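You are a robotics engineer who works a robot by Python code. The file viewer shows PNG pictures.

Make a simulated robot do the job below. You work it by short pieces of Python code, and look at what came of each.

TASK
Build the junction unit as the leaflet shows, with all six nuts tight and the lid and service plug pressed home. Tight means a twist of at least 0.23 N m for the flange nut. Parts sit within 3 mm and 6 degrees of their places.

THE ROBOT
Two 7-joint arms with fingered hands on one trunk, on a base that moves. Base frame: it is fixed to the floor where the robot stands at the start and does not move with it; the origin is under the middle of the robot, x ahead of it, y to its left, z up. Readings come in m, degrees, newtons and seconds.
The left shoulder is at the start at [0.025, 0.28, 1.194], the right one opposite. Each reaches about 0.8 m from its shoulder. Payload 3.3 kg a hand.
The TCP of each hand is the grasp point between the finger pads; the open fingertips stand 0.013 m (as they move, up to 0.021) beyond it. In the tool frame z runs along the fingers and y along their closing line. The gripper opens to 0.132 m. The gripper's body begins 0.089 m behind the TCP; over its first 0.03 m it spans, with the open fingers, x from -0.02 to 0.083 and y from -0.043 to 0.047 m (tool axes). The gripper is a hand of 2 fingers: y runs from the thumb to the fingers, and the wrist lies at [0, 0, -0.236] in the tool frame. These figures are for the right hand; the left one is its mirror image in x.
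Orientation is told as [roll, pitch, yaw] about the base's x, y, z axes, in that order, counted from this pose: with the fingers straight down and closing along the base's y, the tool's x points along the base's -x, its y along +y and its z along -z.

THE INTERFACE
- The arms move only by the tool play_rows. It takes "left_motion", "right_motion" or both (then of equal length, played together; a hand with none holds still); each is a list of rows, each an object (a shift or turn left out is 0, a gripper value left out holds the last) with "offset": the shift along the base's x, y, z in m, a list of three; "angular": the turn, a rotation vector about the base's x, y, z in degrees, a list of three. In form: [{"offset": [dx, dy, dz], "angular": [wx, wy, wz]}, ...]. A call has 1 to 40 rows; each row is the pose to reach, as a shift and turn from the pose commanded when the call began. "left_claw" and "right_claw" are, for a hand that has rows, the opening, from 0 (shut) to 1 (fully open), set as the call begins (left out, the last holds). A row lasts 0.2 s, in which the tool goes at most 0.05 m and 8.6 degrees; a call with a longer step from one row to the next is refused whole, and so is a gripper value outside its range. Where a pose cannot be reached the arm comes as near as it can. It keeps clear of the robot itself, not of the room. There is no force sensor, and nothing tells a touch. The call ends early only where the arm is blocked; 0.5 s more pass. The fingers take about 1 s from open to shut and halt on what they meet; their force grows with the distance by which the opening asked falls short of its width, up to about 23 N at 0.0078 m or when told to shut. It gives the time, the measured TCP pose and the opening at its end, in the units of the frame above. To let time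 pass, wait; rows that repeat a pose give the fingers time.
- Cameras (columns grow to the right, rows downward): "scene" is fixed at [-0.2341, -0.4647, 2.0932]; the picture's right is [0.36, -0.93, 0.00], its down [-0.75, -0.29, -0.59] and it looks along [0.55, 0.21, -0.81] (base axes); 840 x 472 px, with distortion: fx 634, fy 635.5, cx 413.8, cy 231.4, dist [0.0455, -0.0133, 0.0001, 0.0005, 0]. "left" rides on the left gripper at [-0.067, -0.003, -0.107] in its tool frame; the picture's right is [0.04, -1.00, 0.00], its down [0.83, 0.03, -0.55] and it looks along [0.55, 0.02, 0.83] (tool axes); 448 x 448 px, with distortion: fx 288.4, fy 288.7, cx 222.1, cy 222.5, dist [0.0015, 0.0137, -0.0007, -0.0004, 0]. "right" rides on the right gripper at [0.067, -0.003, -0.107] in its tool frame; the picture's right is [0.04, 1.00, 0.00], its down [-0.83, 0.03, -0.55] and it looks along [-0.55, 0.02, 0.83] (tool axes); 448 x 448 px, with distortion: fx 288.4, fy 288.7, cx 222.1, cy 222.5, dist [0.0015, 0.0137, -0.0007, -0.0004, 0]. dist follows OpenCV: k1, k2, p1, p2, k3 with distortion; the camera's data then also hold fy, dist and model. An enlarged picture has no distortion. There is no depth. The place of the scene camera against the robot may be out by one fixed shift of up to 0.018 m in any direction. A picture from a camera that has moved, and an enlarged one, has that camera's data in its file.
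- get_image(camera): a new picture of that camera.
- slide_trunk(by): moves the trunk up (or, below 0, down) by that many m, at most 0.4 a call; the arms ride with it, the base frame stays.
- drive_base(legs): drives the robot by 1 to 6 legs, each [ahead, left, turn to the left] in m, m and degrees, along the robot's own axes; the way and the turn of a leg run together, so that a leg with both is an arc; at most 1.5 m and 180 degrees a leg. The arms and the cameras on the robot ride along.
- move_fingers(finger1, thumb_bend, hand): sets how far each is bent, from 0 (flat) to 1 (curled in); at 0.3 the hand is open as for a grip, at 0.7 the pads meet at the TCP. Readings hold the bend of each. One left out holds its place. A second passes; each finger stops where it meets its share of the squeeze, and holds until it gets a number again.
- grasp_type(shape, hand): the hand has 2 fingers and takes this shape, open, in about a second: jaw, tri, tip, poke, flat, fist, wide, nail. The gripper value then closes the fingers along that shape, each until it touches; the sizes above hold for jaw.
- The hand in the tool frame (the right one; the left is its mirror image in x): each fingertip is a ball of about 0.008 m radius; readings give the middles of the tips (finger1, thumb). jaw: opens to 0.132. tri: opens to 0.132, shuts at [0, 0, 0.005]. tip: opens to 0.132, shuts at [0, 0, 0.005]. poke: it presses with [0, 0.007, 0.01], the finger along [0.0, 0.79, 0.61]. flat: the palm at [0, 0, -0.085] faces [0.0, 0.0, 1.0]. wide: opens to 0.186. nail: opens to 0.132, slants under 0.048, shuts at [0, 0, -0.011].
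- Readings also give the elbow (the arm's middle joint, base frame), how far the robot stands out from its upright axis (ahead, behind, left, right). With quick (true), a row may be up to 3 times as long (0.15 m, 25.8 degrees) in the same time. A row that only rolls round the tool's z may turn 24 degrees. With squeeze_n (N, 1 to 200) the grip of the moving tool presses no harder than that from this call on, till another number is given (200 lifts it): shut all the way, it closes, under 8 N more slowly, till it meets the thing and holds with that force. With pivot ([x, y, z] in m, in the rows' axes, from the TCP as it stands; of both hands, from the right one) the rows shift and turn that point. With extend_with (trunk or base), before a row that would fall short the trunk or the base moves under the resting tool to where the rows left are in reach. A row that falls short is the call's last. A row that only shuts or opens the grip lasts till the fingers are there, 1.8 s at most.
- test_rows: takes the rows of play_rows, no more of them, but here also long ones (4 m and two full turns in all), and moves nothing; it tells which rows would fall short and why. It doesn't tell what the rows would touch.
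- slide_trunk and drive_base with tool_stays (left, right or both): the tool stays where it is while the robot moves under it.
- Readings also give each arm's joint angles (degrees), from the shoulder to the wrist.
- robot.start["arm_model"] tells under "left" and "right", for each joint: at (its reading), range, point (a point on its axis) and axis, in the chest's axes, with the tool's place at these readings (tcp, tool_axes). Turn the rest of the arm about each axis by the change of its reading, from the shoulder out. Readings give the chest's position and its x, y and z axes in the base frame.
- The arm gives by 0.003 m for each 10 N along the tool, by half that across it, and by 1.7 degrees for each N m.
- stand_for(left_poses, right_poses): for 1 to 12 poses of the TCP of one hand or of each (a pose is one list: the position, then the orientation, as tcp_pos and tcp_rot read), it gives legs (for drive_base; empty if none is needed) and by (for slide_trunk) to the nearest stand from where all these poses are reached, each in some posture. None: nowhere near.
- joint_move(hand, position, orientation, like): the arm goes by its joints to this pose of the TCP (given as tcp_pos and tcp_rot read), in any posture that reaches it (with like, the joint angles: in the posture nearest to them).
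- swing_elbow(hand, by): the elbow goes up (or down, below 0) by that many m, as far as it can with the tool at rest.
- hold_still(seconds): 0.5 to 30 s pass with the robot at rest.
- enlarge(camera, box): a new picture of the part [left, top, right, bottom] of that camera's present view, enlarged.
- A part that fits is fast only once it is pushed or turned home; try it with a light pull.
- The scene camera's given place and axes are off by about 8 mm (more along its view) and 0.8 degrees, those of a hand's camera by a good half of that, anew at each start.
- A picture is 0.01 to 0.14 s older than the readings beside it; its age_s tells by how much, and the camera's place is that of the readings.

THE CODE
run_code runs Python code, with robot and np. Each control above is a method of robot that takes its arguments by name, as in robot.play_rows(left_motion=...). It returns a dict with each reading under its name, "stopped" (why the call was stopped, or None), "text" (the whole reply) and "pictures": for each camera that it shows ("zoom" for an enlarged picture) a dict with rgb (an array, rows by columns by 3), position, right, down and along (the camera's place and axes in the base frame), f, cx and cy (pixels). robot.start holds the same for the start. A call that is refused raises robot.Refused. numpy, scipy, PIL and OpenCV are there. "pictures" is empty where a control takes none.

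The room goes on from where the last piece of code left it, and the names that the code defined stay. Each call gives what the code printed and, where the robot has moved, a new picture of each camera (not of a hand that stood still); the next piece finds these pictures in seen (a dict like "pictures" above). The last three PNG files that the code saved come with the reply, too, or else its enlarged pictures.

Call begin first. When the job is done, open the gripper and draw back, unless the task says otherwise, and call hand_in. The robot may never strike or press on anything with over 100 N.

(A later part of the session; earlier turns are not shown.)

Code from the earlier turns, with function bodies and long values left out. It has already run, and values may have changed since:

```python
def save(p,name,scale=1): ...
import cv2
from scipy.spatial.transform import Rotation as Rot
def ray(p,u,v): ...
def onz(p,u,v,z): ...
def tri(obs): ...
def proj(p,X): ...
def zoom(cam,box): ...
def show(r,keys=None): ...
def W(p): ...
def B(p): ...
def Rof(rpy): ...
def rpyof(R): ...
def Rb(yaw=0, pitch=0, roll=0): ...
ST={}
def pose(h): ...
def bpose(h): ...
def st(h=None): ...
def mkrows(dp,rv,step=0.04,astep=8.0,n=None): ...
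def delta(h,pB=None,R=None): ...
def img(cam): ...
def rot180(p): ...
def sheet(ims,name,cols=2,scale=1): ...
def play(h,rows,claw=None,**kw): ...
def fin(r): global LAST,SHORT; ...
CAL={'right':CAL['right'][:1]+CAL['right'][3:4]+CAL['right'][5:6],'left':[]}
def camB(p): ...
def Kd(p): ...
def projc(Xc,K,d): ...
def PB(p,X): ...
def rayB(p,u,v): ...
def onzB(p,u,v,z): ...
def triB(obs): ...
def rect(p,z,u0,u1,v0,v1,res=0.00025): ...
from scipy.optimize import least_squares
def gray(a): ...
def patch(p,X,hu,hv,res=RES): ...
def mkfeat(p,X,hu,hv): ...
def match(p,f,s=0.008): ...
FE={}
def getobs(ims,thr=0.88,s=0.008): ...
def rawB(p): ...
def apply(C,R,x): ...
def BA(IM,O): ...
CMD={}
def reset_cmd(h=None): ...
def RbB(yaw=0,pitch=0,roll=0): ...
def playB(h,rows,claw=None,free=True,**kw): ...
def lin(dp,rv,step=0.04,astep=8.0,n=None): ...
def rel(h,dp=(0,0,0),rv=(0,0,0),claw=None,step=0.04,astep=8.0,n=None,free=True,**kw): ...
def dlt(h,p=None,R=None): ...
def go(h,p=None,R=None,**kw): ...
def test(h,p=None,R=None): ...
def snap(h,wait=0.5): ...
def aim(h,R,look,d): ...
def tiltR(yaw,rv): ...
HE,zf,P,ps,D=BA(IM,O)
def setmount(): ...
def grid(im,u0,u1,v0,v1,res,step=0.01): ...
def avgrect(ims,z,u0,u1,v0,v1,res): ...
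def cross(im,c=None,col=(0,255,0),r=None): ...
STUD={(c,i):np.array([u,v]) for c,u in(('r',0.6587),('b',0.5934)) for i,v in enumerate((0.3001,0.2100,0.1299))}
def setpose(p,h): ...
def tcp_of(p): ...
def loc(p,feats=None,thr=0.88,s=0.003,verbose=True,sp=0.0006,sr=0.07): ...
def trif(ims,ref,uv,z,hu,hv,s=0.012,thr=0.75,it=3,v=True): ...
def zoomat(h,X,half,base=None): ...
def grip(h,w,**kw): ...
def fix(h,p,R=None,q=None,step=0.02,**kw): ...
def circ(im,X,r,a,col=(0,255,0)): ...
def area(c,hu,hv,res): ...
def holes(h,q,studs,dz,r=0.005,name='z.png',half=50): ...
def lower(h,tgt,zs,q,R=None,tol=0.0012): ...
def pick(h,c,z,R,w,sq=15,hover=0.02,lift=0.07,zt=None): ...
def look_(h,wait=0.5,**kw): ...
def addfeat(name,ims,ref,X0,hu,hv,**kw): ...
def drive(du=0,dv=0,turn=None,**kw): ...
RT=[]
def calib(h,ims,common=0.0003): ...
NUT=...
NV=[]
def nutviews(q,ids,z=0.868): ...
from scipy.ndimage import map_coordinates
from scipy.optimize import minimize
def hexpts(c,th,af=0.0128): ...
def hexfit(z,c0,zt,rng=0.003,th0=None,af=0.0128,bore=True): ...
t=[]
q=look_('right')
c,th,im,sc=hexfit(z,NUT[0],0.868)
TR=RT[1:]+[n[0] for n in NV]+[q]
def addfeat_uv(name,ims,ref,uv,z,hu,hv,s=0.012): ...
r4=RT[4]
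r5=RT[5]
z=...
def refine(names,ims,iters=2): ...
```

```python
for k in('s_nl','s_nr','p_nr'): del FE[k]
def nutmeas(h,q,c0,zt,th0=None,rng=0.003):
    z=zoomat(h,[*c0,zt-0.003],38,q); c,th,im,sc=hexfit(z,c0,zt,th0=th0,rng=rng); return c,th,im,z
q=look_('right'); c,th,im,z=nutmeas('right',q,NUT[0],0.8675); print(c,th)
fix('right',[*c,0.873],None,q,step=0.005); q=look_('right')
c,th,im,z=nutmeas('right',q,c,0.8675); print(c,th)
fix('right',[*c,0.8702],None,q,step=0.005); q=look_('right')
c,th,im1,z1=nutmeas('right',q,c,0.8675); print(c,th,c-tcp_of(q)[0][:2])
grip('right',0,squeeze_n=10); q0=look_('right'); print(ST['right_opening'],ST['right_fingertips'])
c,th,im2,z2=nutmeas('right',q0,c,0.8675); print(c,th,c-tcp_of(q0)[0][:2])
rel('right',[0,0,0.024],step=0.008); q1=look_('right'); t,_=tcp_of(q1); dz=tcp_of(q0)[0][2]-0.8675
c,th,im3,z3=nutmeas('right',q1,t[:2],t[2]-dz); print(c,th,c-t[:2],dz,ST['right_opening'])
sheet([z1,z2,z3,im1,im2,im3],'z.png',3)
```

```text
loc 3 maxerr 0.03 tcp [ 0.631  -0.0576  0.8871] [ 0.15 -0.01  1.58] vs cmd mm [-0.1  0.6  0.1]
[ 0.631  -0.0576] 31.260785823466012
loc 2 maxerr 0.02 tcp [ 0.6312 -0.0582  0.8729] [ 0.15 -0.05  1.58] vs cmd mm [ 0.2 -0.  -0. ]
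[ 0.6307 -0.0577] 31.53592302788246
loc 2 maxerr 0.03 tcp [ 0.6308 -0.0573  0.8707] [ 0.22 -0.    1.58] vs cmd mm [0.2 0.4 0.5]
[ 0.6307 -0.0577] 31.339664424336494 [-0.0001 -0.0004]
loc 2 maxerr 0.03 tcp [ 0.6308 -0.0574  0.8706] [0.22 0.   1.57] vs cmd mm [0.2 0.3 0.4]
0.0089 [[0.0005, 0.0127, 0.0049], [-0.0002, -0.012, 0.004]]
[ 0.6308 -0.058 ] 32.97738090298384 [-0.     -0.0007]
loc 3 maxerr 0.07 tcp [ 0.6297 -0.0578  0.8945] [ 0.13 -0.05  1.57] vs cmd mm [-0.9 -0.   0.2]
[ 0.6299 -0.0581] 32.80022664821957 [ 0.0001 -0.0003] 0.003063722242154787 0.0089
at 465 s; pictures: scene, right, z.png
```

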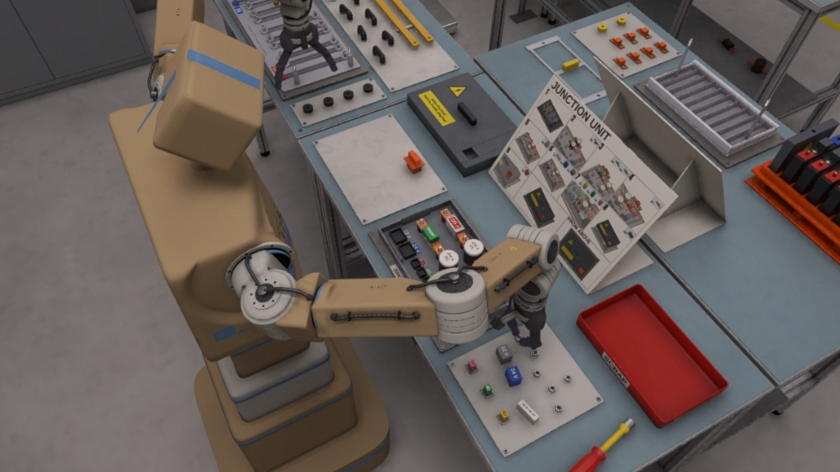

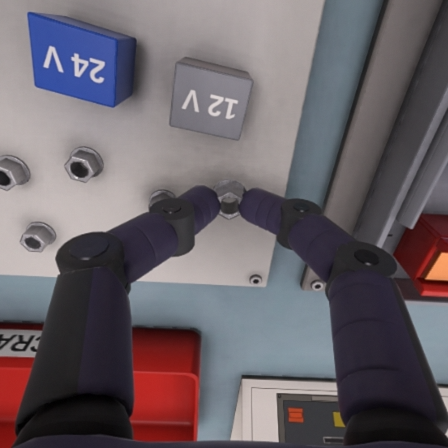

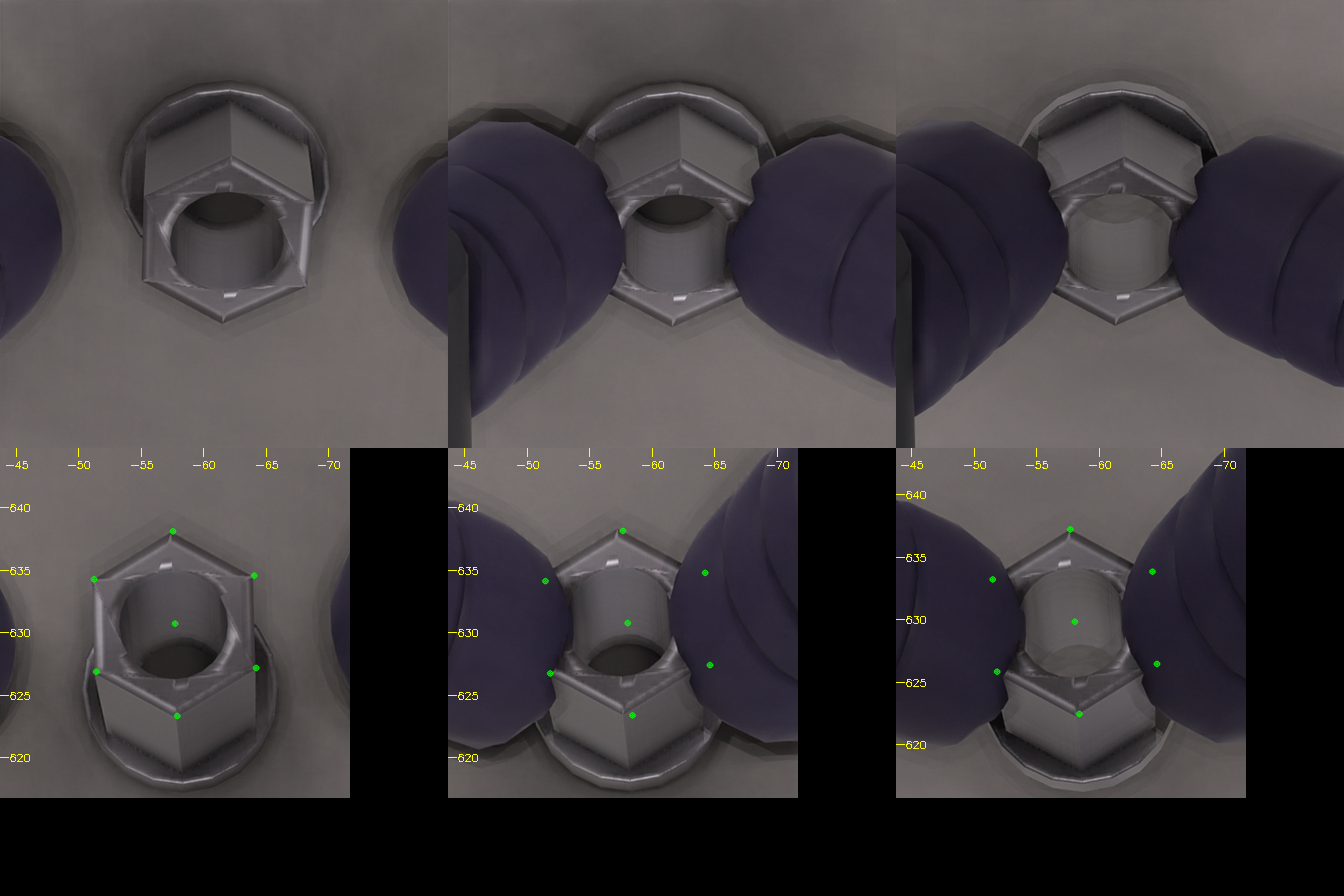

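```python
rel('right',[0,0,0.06],step=0.02)
s=STUD['b',2]
go('right',[*s,0.955],RbB(120),step=0.03); q=look_('right')
fix('right',[*s,0.928],RbB(120),q,step=0.008); q=look_('right')
fix('right',[*s,0.9225],RbB(120),q,step=0.004); q=look_('right')
t,_=tcp_of(q); c,th,im,z=nutmeas('right',q,t[:2],t[2]-0.0031); print(c-t[:2],th,q['used'])
def mark(z,X,col=(0,255,0),r=0.003,n=24):
    im=np.ascontiguousarray(z['rgb'] if 'im' not in z else z['im']).copy()
    an=np.linspace(0,2*np.pi,n); pts=PB(z,np.array(X)+r*np.c_[np.cos(an),np.sin(an),0*an])
    cv2.polylines(im,[np.round(pts*16).astype(np.int32)],True,col,1,cv2.LINE_AA,4); return im
z2=zoomat('right',[*s,0.903],45,q)
sheet([z,im,mark(z2,[*s,0.9047])],'z.png',3)
```

```text
loc 6 maxerr 0.06 tcp [0.5938 0.1299 0.956 ] [  0.1   -0.12 120.12] vs cmd mm [0.4 0.  0.8]
loc 5 maxerr 0.10 tcp [0.5934 0.1291 0.9282] [ -0.05   0.3  120.1 ] vs cmd mm [ 0.5 -0.7  1. ]
loc 5 maxerr 0.10 tcp [0.5927 0.1307 0.9219] [  0.08  -0.1  120.1 ] vs cmd mm [-0.2  0.1  0.4]
[-0.0002  0.    ] 31.004022536776063 ['V12', 'V24', 'W40', 'cr', 'ful']
at 474 s; pictures: scene, right, z.png
```

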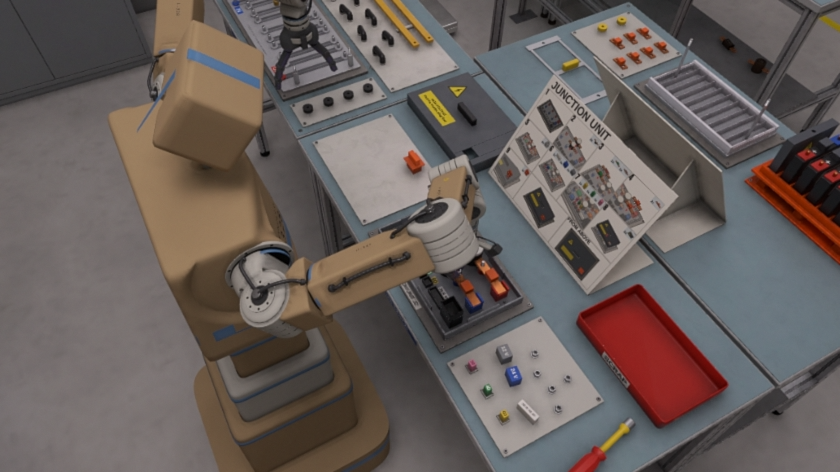

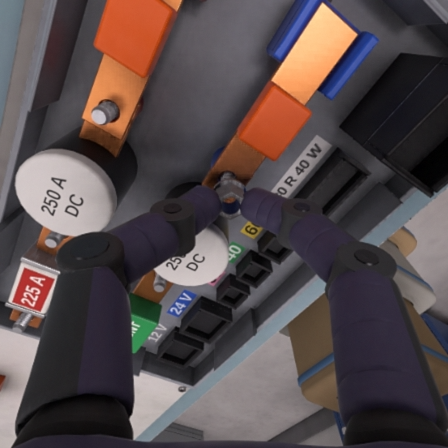

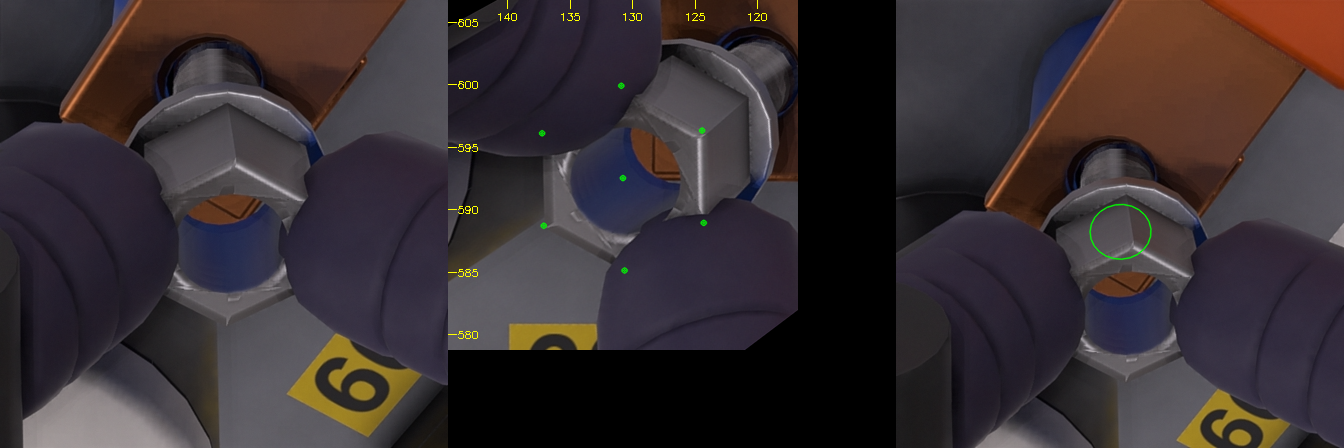

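```python
fix('right',[*(s+[0.0001,0]),0.9212],None,q,free=False); q=look_('right')
fix('right',[*(s+[0.0001,0]),0.919],None,q,free=False); q=look_('right')
t=[]; e0=tcp_of(q)[0][2]-CMD['right']['p'][2]
for k in range(6):
    rel('right',[0,0,-0.0015],free=False); q=look_('right'); t.append(zoomat('right',[*s,0.903],38,q))
    e=tcp_of(q)[0][2]-CMD['right']['p'][2]-e0
    if e>0.0012: break
sheet(t,'z.png',3)
```

```text
loc 5 maxerr 0.11 tcp [0.5943 0.1302 0.9217] [  0.01  -0.09 120.08] vs cmd mm [0.6 0.4 0.9]
loc 5 maxerr 0.16 tcp [0.5935 0.1295 0.9183] [  0.05  -0.1  120.06] vs cmd mm [0.6 0.  0.2]
loc 5 maxerr 0.15 tcp [0.593  0.1292 0.9172] [  0.03  -0.13 120.09] vs cmd mm [ 0.1 -0.3  0.6]
loc 4 maxerr 0.09 tcp [0.5933 0.1297 0.9154] [  0.03  -0.11 120.1 ] vs cmd mm [0.5 0.2 0.3]
loc 4 maxerr 0.10 tcp [0.593  0.1292 0.9143] [  0.01  -0.12 120.09] vs cmd mm [ 0.1 -0.3  0.7]
loc 4 maxerr 0.11 tcp [0.5935 0.1296 0.9131] [  0.04  -0.15 120.12] vs cmd mm [0.7 0.1 1.1]
loc 4 maxerr 0.12 tcp [0.5933 0.1298 0.9115] [  0.03  -0.2  120.14] vs cmd mm [0.4 0.3 1. ]
loc 4 maxerr 0.09 tcp [0.5933 0.1299 0.911 ] [ -0.01  -0.16 120.12] vs cmd mm [0.4 0.4 2. ]
at 482 s; pictures: scene, right, z.png
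```

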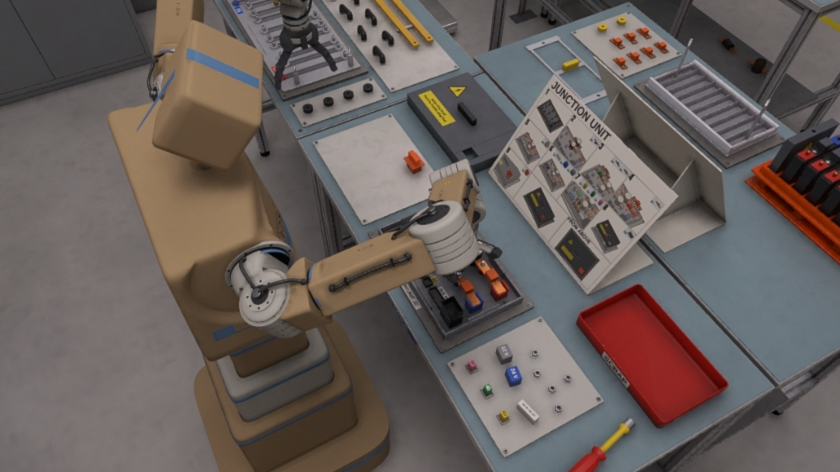

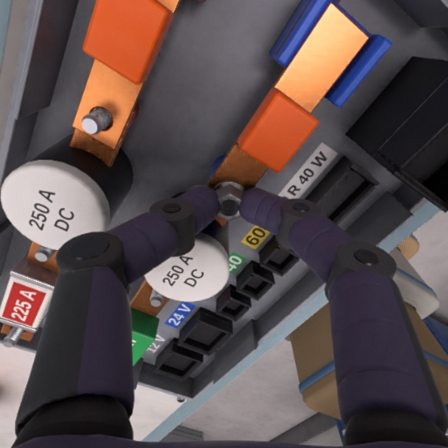

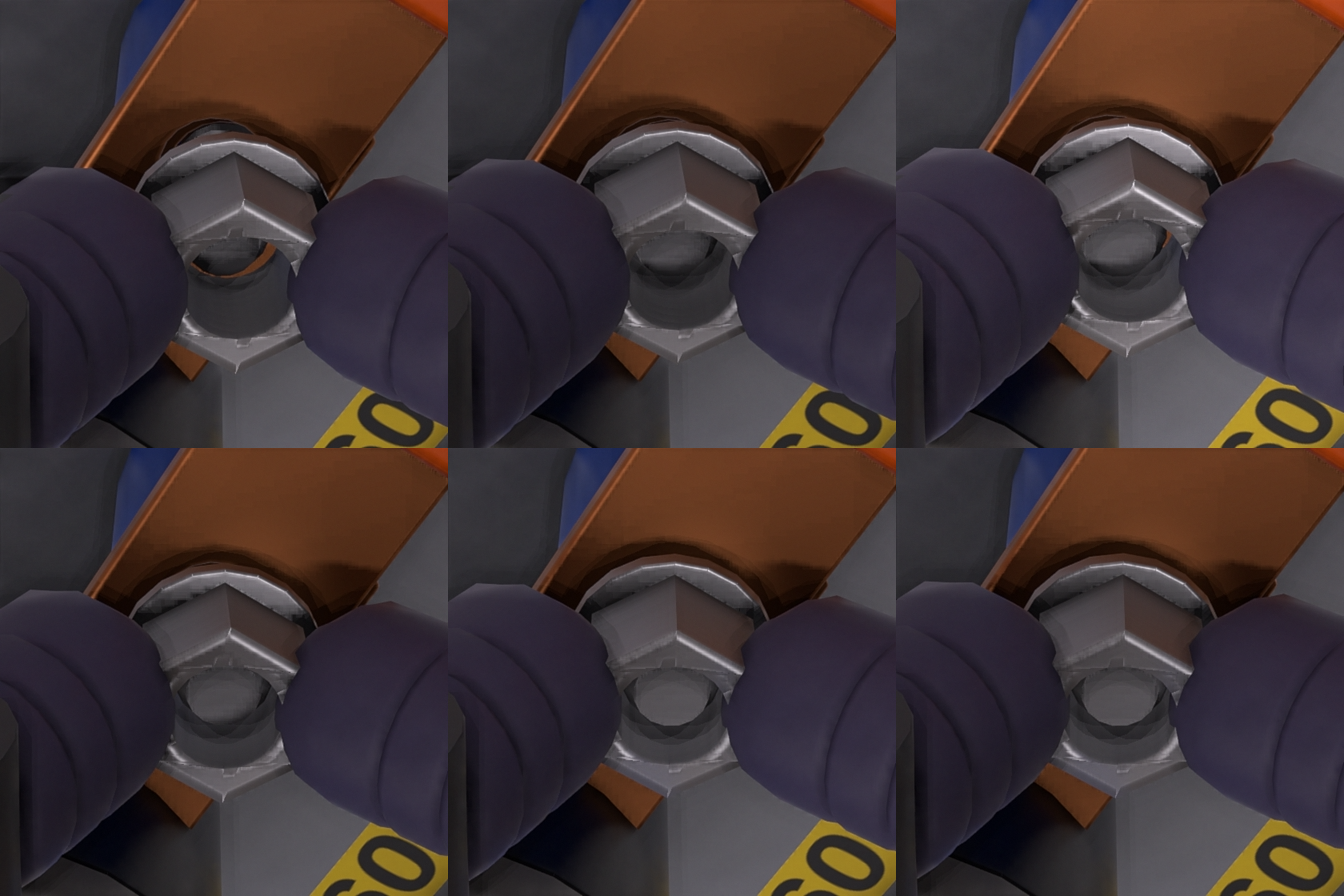

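```python
def yawof(q): return rpyof(tcp_of(q)[1])[2]
def nutz(q,s,zt,th0=None,h='right'):
    """height and angle of a nut that sits on stud s"""
    z=zoomat(h,[*s,zt-0.003],38,q)
    for it in range(2):
        c,th,im,sc=hexfit(z,s,zt,th0=th0,rng=0.003 if it==0 else 0.001); th0=th
        d=np.r_[c,zt]-q['C']; dh=d[:2]; k=((s-q['C'][:2])@dh)/(dh@dh); zt=q['C'][2]+k*d[2]
        lat=np.cross(dh/np.linalg.norm(dh),s-c)
    return zt,th,float(lat),im,z
for k in range(2):
    rel('right',[0,0,0],[0,0,-30],free=False); q=look_('right')
grip('right',0.021); q=look_('right')
zt,th,lat,im,z=nutz(q,s,0.908); print(zt,th,lat)
sheet([z,im],'z.png',2)
```

```text
loc 7 maxerr 0.11 tcp [0.5934 0.1298 0.9109] [ 0.06 -0.19 89.94] vs cmd mm [0.5 0.3 1.8]
loc 7 maxerr 0.10 tcp [0.5934 0.1299 0.9107] [ 0.01 -0.17 59.76] vs cmd mm [0.5 0.5 1.6]
loc 7 maxerr 0.07 tcp [0.5938 0.1289 0.9096] [-0.03 -0.08 59.75] vs cmd mm [ 0.9 -0.6  0.5]
0.9095339001085868 31.85203414086746 -0.0007367150587609675
at 487 s; pictures: scene, right, z.png
```

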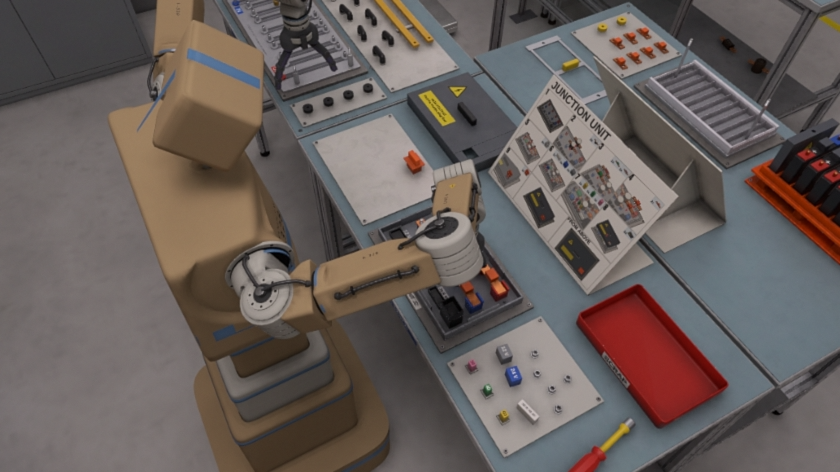

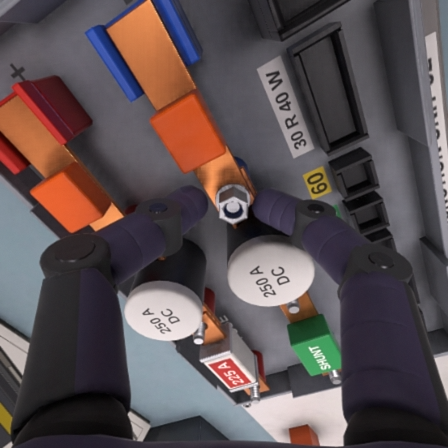

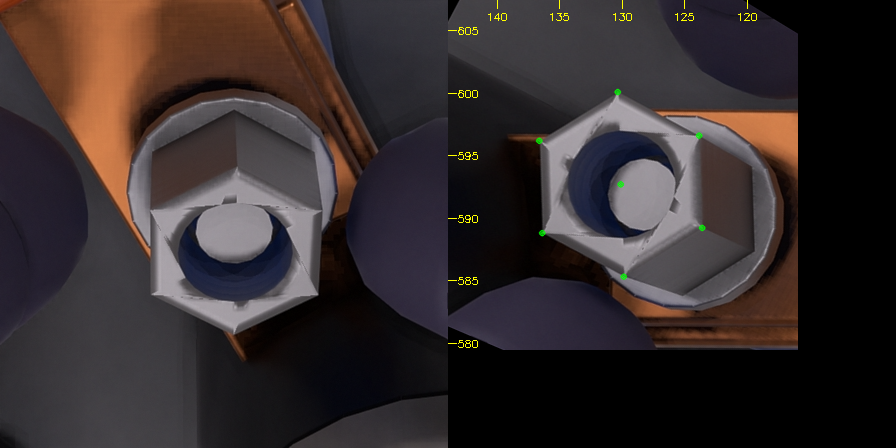

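```python
def stroke(h,s,zt,th,q,sq=10,turn=60,push=0.0008,yaw0=None,verbose=False,wopen=0.021):
    # th: flat normal from +u (mod 60); closing axis from +u is yaw-90
    y=th+90
    yaw0=120 if yaw0 is None else yaw0
    y=y+60*np.round((yaw0-y)/60)
    fix(h,[*s,zt+0.003],RbB(y),q,free=False,astep=12 if False else 8); q=look_(h,verbose=verbose)
    e=np.r_[s,zt+0.003]-tcp_of(q)[0]
    if np.abs(e).max()>0.0005: rel(h,e,free=False)
    grip(h,0,squeeze_n=sq)
    rel(h,[0,0,-push],[0,0,-turn],free=False); qa=look_(h,verbose=verbose)
    op=ST[h+'_opening']
    grip(h,wopen); q=look_(h,verbose=verbose)
    return q,qa,op
t=[]; zt=0.908
for k in range(6):
    q,qa,op=stroke('right',s,zt,th,q)
    z2,th,lat,im,z=nutz(q,s,zt); t.append(z)
    print(k,'z %.4f th %.1f lat %.1f'%(z2,th,lat*1e3),'tcp',tcp_of(qa)[0],'yaw %.2f -> %.2f'%(yawof(qa),yawof(q)),op,ST['t'])
sheet(t,'z.png',3)
```

```text
0 z 0.9094 th 34.2 lat -0.7 tcp [0.5924 0.1299 0.9098] yaw 61.99 -> 62.01 0.0075 495.2
1 z 0.9092 th 35.5 lat -0.7 tcp [0.5926 0.1295 0.9104] yaw 64.00 -> 64.17 0.0076 503.2
2 z 0.9089 th 38.1 lat -0.7 tcp [0.5933 0.1292 0.9099] yaw 65.37 -> 65.37 0.0071 511.5
3 z 0.9088 th 40.5 lat -0.6 tcp [0.5934 0.1294 0.9101] yaw 68.48 -> 68.50 0.0079 519.2
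4 z 0.9087 th 42.3 lat -0.6 tcp [0.593  0.1298 0.9105] yaw 70.00 -> 70.04 0.008 527.1
5 z 0.9085 th 44.7 lat -0.6 tcp [0.5934 0.1301 0.9106] yaw 72.25 -> 72.26 0.0084 535.5
at 536 s; pictures: scene, right, z.png
```

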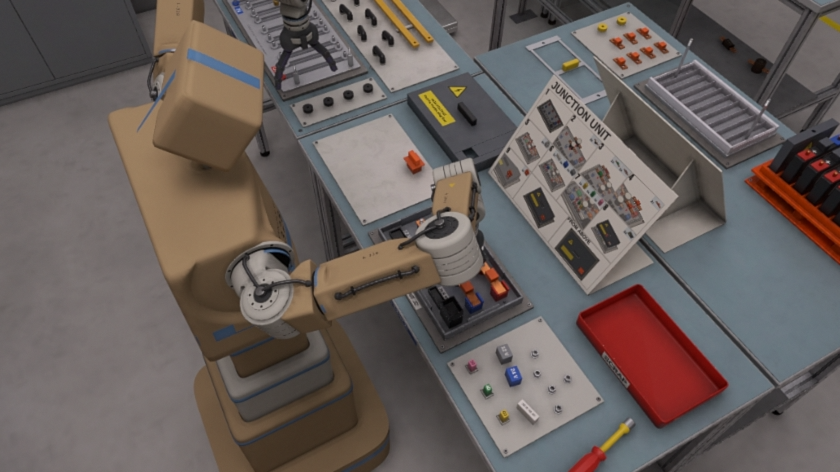

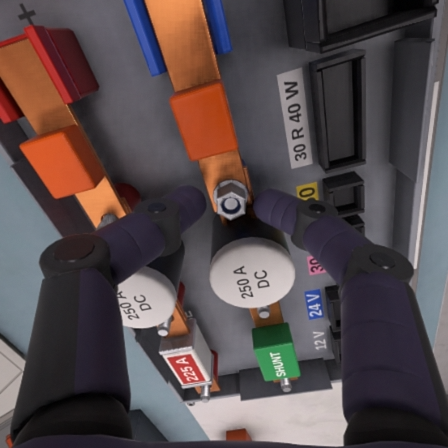

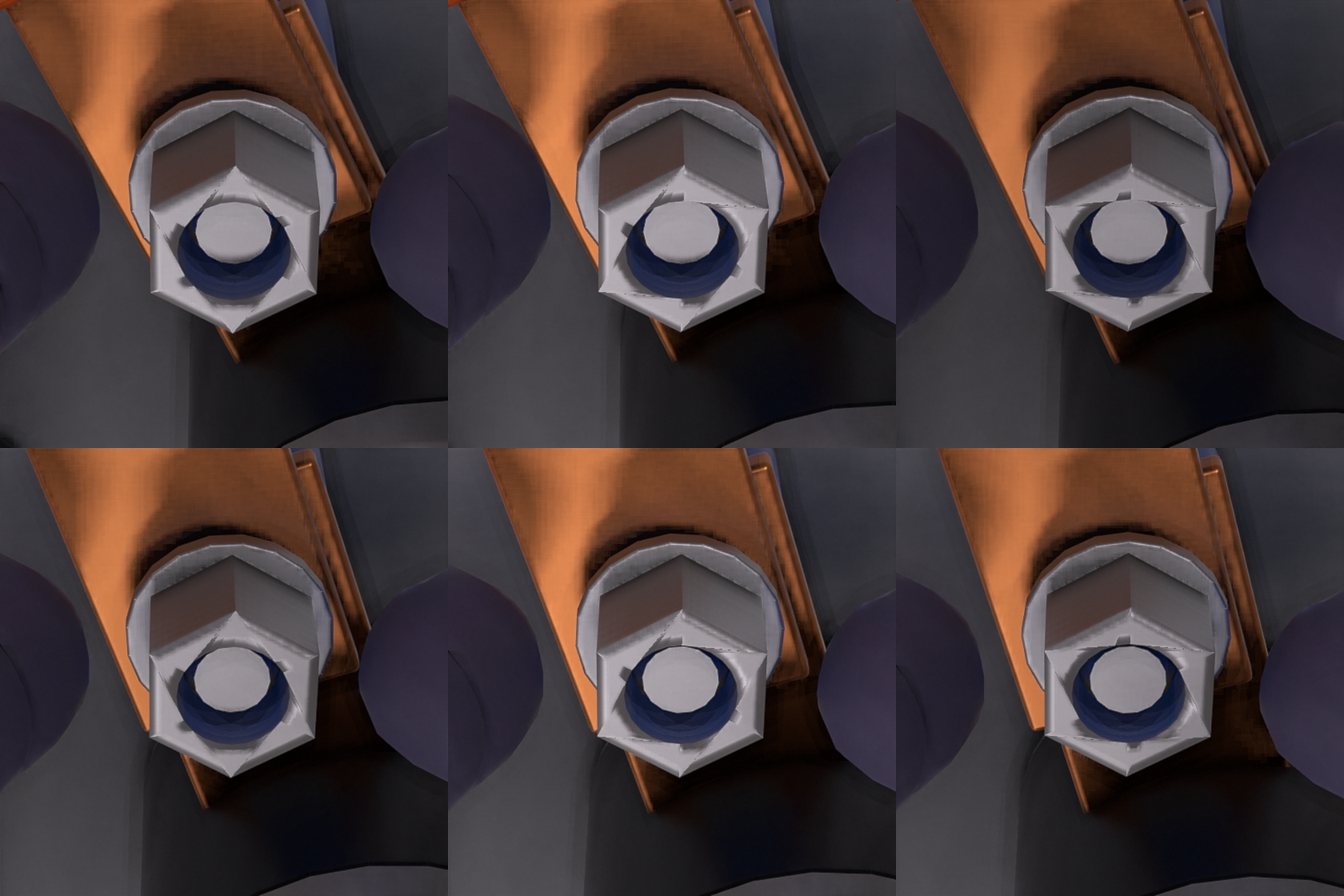

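```python
def rundown(h,s,zt,th,q,nmax=24,yaw0=120,sq=10,zoff=-0.0012):
    t=[]
    for k in range(nmax):
        q,qa,op=stroke(h,s,zt,th,q,sq=sq,yaw0=yaw0)
        z2,th,lat,im,z=nutz(q,s,zt,h=h); t.append(z)
        lag=(th+90-yawof(q)+30)%60-30
        print(k,'z %.4f th %.1f lag %.1f lat %.1f'%(z2,th,lag,lat*1e3),'tcpz %.4f'%tcp_of(qa)[0][2],'yaw %.2f give %.2f'%(yawof(q),yawof(qa)-yawof(q)),op,len(q['used']))
        zt=zt-0.0002
        zt=zt+np.clip(z2+zoff-zt,-0.0003,0.0003)
        if abs(lag)>6 or SHORT: break
    sheet(t[-6:],'z.png',3)
    return zt,th,q
zt,th,q=rundown('right',s,0.9071,th,q)
```

```text
0 z 0.9083 th 47.2 lag 2.3 lat -0.5 tcpz 0.9092 yaw 74.89 give 0.00 0.0093 8
1 z 0.9079 th 48.9 lag 1.8 lat -0.4 tcpz 0.9096 yaw 77.06 give -0.05 0.0088 8
2 z 0.9079 th 53.9 lag 4.7 lat -0.4 tcpz 0.9089 yaw 79.24 give -0.00 0.0101 8
3 z 0.9076 th 57.3 lag 3.4 lat -0.3 tcpz 0.9078 yaw 83.87 give 0.00 0.0106 8
4 z 0.9074 th 60.0 lag 2.9 lat -0.1 tcpz 0.9084 yaw 87.10 give 0.29 0.0098 7
5 z 0.9072 th 2.3 lag 2.3 lat -0.0 tcpz 0.9072 yaw 90.00 give 0.32 0.0124 8
6 z 0.9063 th 7.7 lag 5.6 lat -0.8 tcpz 0.9097 yaw 32.06 give 0.46 0.0111 8
7 z 0.9063 th 8.5 lag 0.8 lat -0.9 tcpz 0.9088 yaw 37.73 give 0.05 0.0082 8
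8 z 0.9063 th 10.4 lag 1.6 lat -0.9 tcpz 0.9082 yaw 38.75 give -0.11 0.009 7
9 z 0.9059 th 11.8 lag 1.4 lat -0.9 tcpz 0.9082 yaw 40.35 give -0.03 0.0082 7
10 z 0.9059 th 13.5 lag 2.0 lat -0.9 tcpz 0.9070 yaw 41.57 give -0.28 0.0087 8
11 z 0.9056 th 16.4 lag 2.9 lat -0.9 tcpz 0.9072 yaw 43.53 give -0.01 0.0098 7
12 z 0.9055 th 19.4 lag 2.8 lat -0.8 tcpz 0.9068 yaw 46.60 give -0.29 0.0101 6
13 z 0.9054 th 21.6 lag 2.4 lat -0.8 tcpz 0.9067 yaw 49.16 give -0.00 0.0102 5
14 z 0.9052 th 23.8 lag 2.0 lat -0.8 tcpz 0.9064 yaw 51.85 give -0.26 0.0114 5
15 z 0.9047 th 26.0 lag 2.3 lat -0.8 tcpz 0.9068 yaw 53.64 give 0.05 0.009 6
16 z 0.9048 th 44.0 lag 17.9 lat -0.8 tcpz 0.9065 yaw 56.08 give 0.11 0.0104 6
at 676 s; pictures: scene, right, z.png
```

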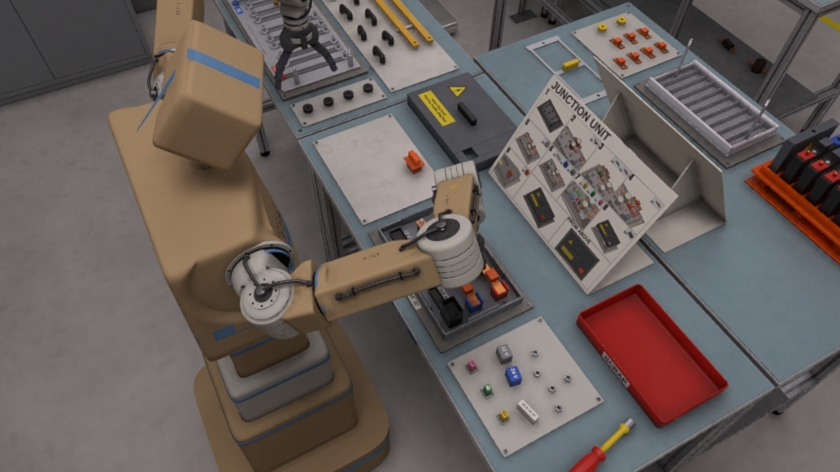

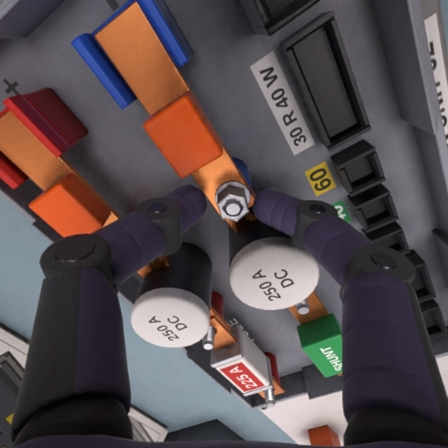

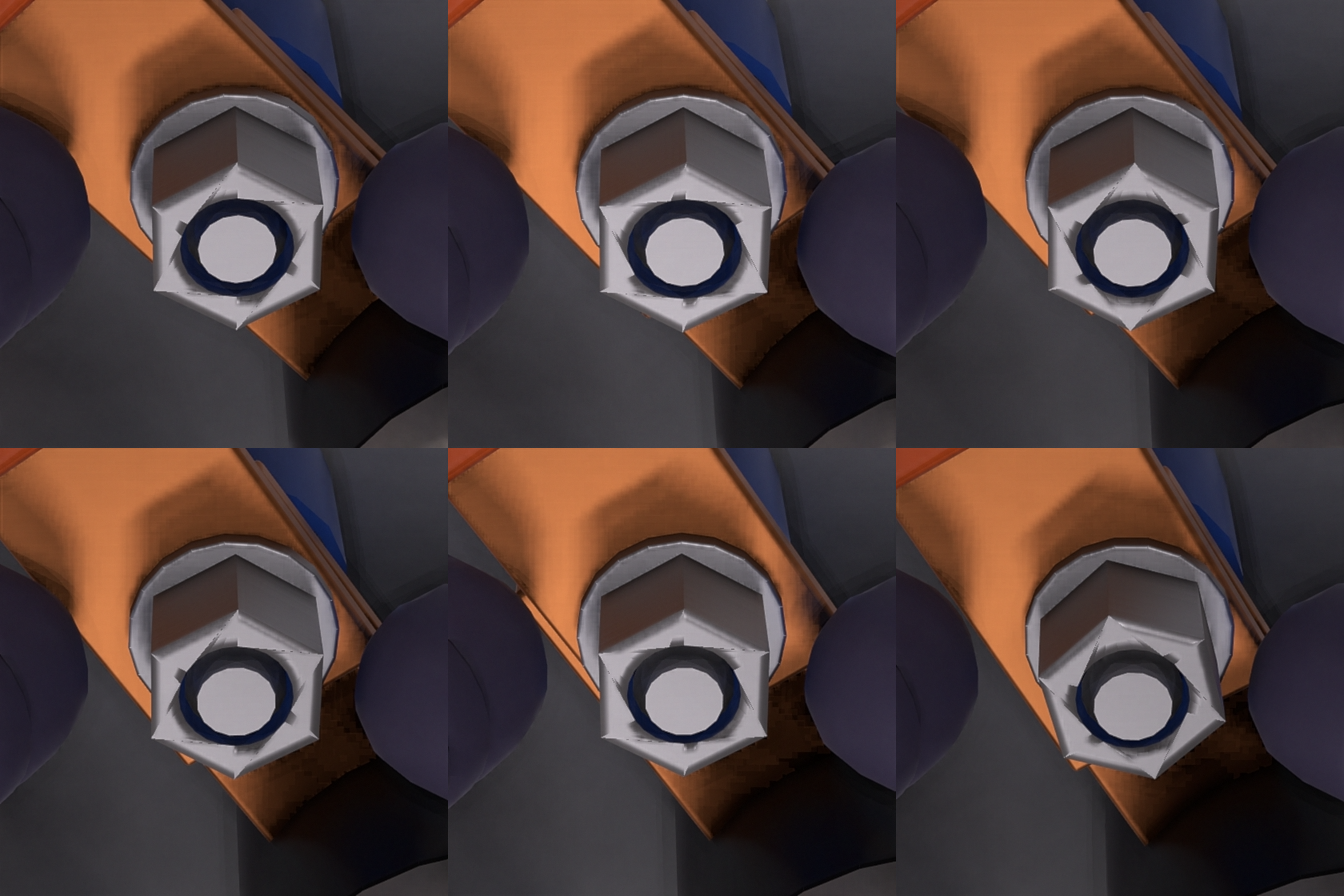

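```python
def cyaw(h): return rpyof(CMD[h]['R'])[2]
zt=0.9036
y=74.0
fix('right',[*s,zt+0.0026],RbB(y),q,free=False); q=look_('right')
rel('right',np.r_[s,zt+0.0026]-tcp_of(q)[0],[0,0,3],free=False); rel('right',rv=[0,0,-3],free=False); q=look_('right'); b=yawof(q)-cyaw('right')
grip('right',0,squeeze_n=200); t=[]
for k in range(8):
    if k: rel('right',rv=[0,0,-3],free=False)
    q=look_('right',verbose=False); z=zoomat('right',[*s,0.901],38,q); t.append(z)
    c,th_,im,sc=hexfit(z,s,zt+0.001,th0=44,rng=0.001)
    print(k,'cmd %.1f give %.2f'%(cyaw('right'),yawof(q)-cyaw('right')-b),'reading %.2f'%(bpose('right')[1][2]-cyaw('right')-b),'nut %.1f'%th_,ST['right_opening'],len(q['used']),tcp_of(q)[0])
grip('right',0.020); q=look_('right'); print('give',yawof(q)-cyaw('right')-b)
z2,th,lat,im,z=nutz(q,s,zt); print(z2,th)
sheet(t,'z.png',4)
```

```text
loc 7 maxerr 2.11 tcp [0.5938 0.1308 0.9059] [-0.28 -0.07 74.01] vs cmd mm [-0.1  0.   0.3]
loc 7 maxerr 2.06 tcp [0.5941 0.1291 0.9055] [-0.2  -0.14 73.72] vs cmd mm [ 0.6 -0.7 -0.4]
0 cmd 73.9 give 0.06 reading 0.13 nut 44.2 0.0097 7 [0.5943 0.1289 0.9051]
1 cmd 70.9 give 0.49 reading 0.53 nut 43.1 0.0101 7 [0.594  0.1286 0.9052]
2 cmd 67.9 give 0.95 reading 0.83 nut 40.9 0.01 6 [0.5937 0.1287 0.9052]
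3 cmd 64.9 give 1.12 reading 1.13 nut 40.5 0.0103 5 [0.5936 0.1289 0.9053]
4 cmd 61.9 give 1.29 reading 1.33 nut 40.1 0.01 5 [0.5936 0.1293 0.9055]
5 cmd 58.9 give 0.95 reading 1.03 nut 38.4 0.0099 7 [0.5938 0.1299 0.9062]
6 cmd 55.9 give 0.87 reading 0.73 nut 38.4 0.0099 5 [0.5941 0.1306 0.9063]
7 cmd 52.9 give 1.14 reading 1.13 nut 38.4 0.0094 5 [0.5947 0.1309 0.9063]
loc 6 maxerr 2.15 tcp [0.5936 0.1292 0.9067] [-0.26 -0.09 52.83] vs cmd mm [ 0.1 -0.7  0.8]
give 0.11163718621700269
0.9047193876550816 39.43096451415479
at 689 s; pictures: scene, right, z.png
```

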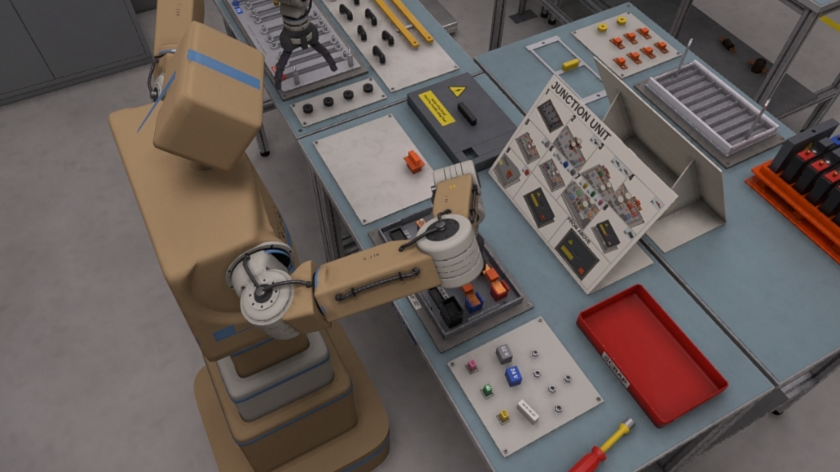

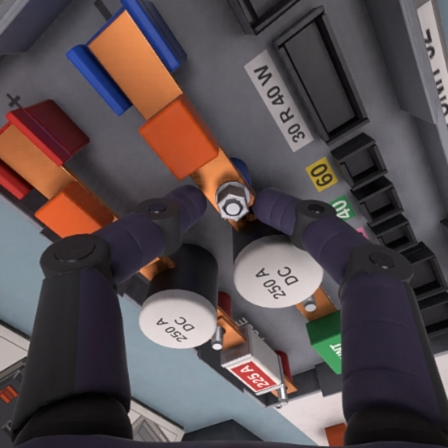

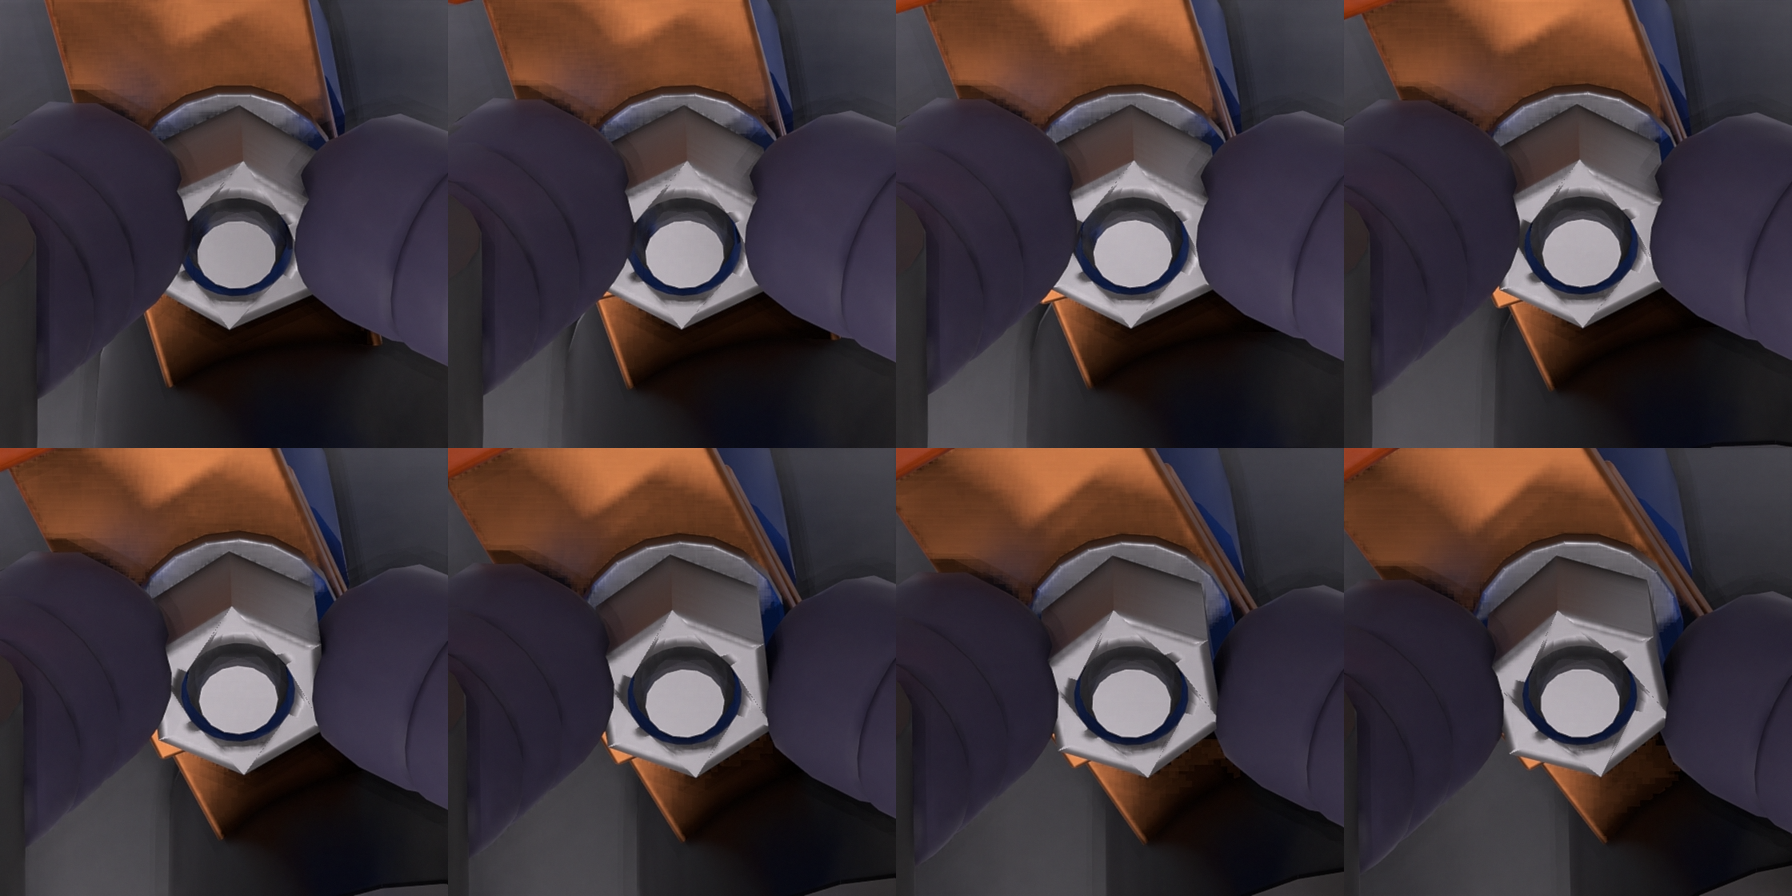

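```python
rel('right',[0,0,0.06],step=0.015)
PARTF=['cb','cr','shl','ful']
FIXF={k:v for k,v in FE.items() if k not in PARTF}
def checkparts(h='right',views=None):
    V=[]
    for p,R in views or [([0.585,0.15,0.975],RbB(90)),([0.53,0.20,0.985],RbB(10)),([0.61,0.2,0.985],tiltR(170,[0,-20,0]))]:
        go(h,p,R,claw=0.8); V.append(look_(h,feats={k:v for k,v in FE.items() if k not in PARTF},verbose=False))
    for n in PARTF:
        ob=[(p,*m[0]) for p in V for m in [match(p,FE[n],0.004)] if m and m[1]>0.85]
        if len(ob)>=2:
            X,res=triB(ob); print(n,X,'moved mm',((X-FE[n]['X'])*1000).round(2),res); FE[n]['X']=X
    return V
V=checkparts(); sheet(V,'cal.png',3,1.3)
```

```text
cb [0.5946 0.1701 0.9145] moved mm [1.2  0.11 0.04] [0.02, 0.04, 0.05]
cr [0.6585 0.17   0.9147] moved mm [-0.21 -0.03  0.2 ] [0.03, 0.03]
shl [0.5937 0.255  0.9101] moved mm [0.3  0.05 0.1 ] [0.03, 0.07, 0.1]
ful [0.659  0.2547 0.9036] moved mm [-0.26 -0.09  0.26] [0.06, 0.08, 0.11]
at 700 s; pictures: scene, right, cal.png
```

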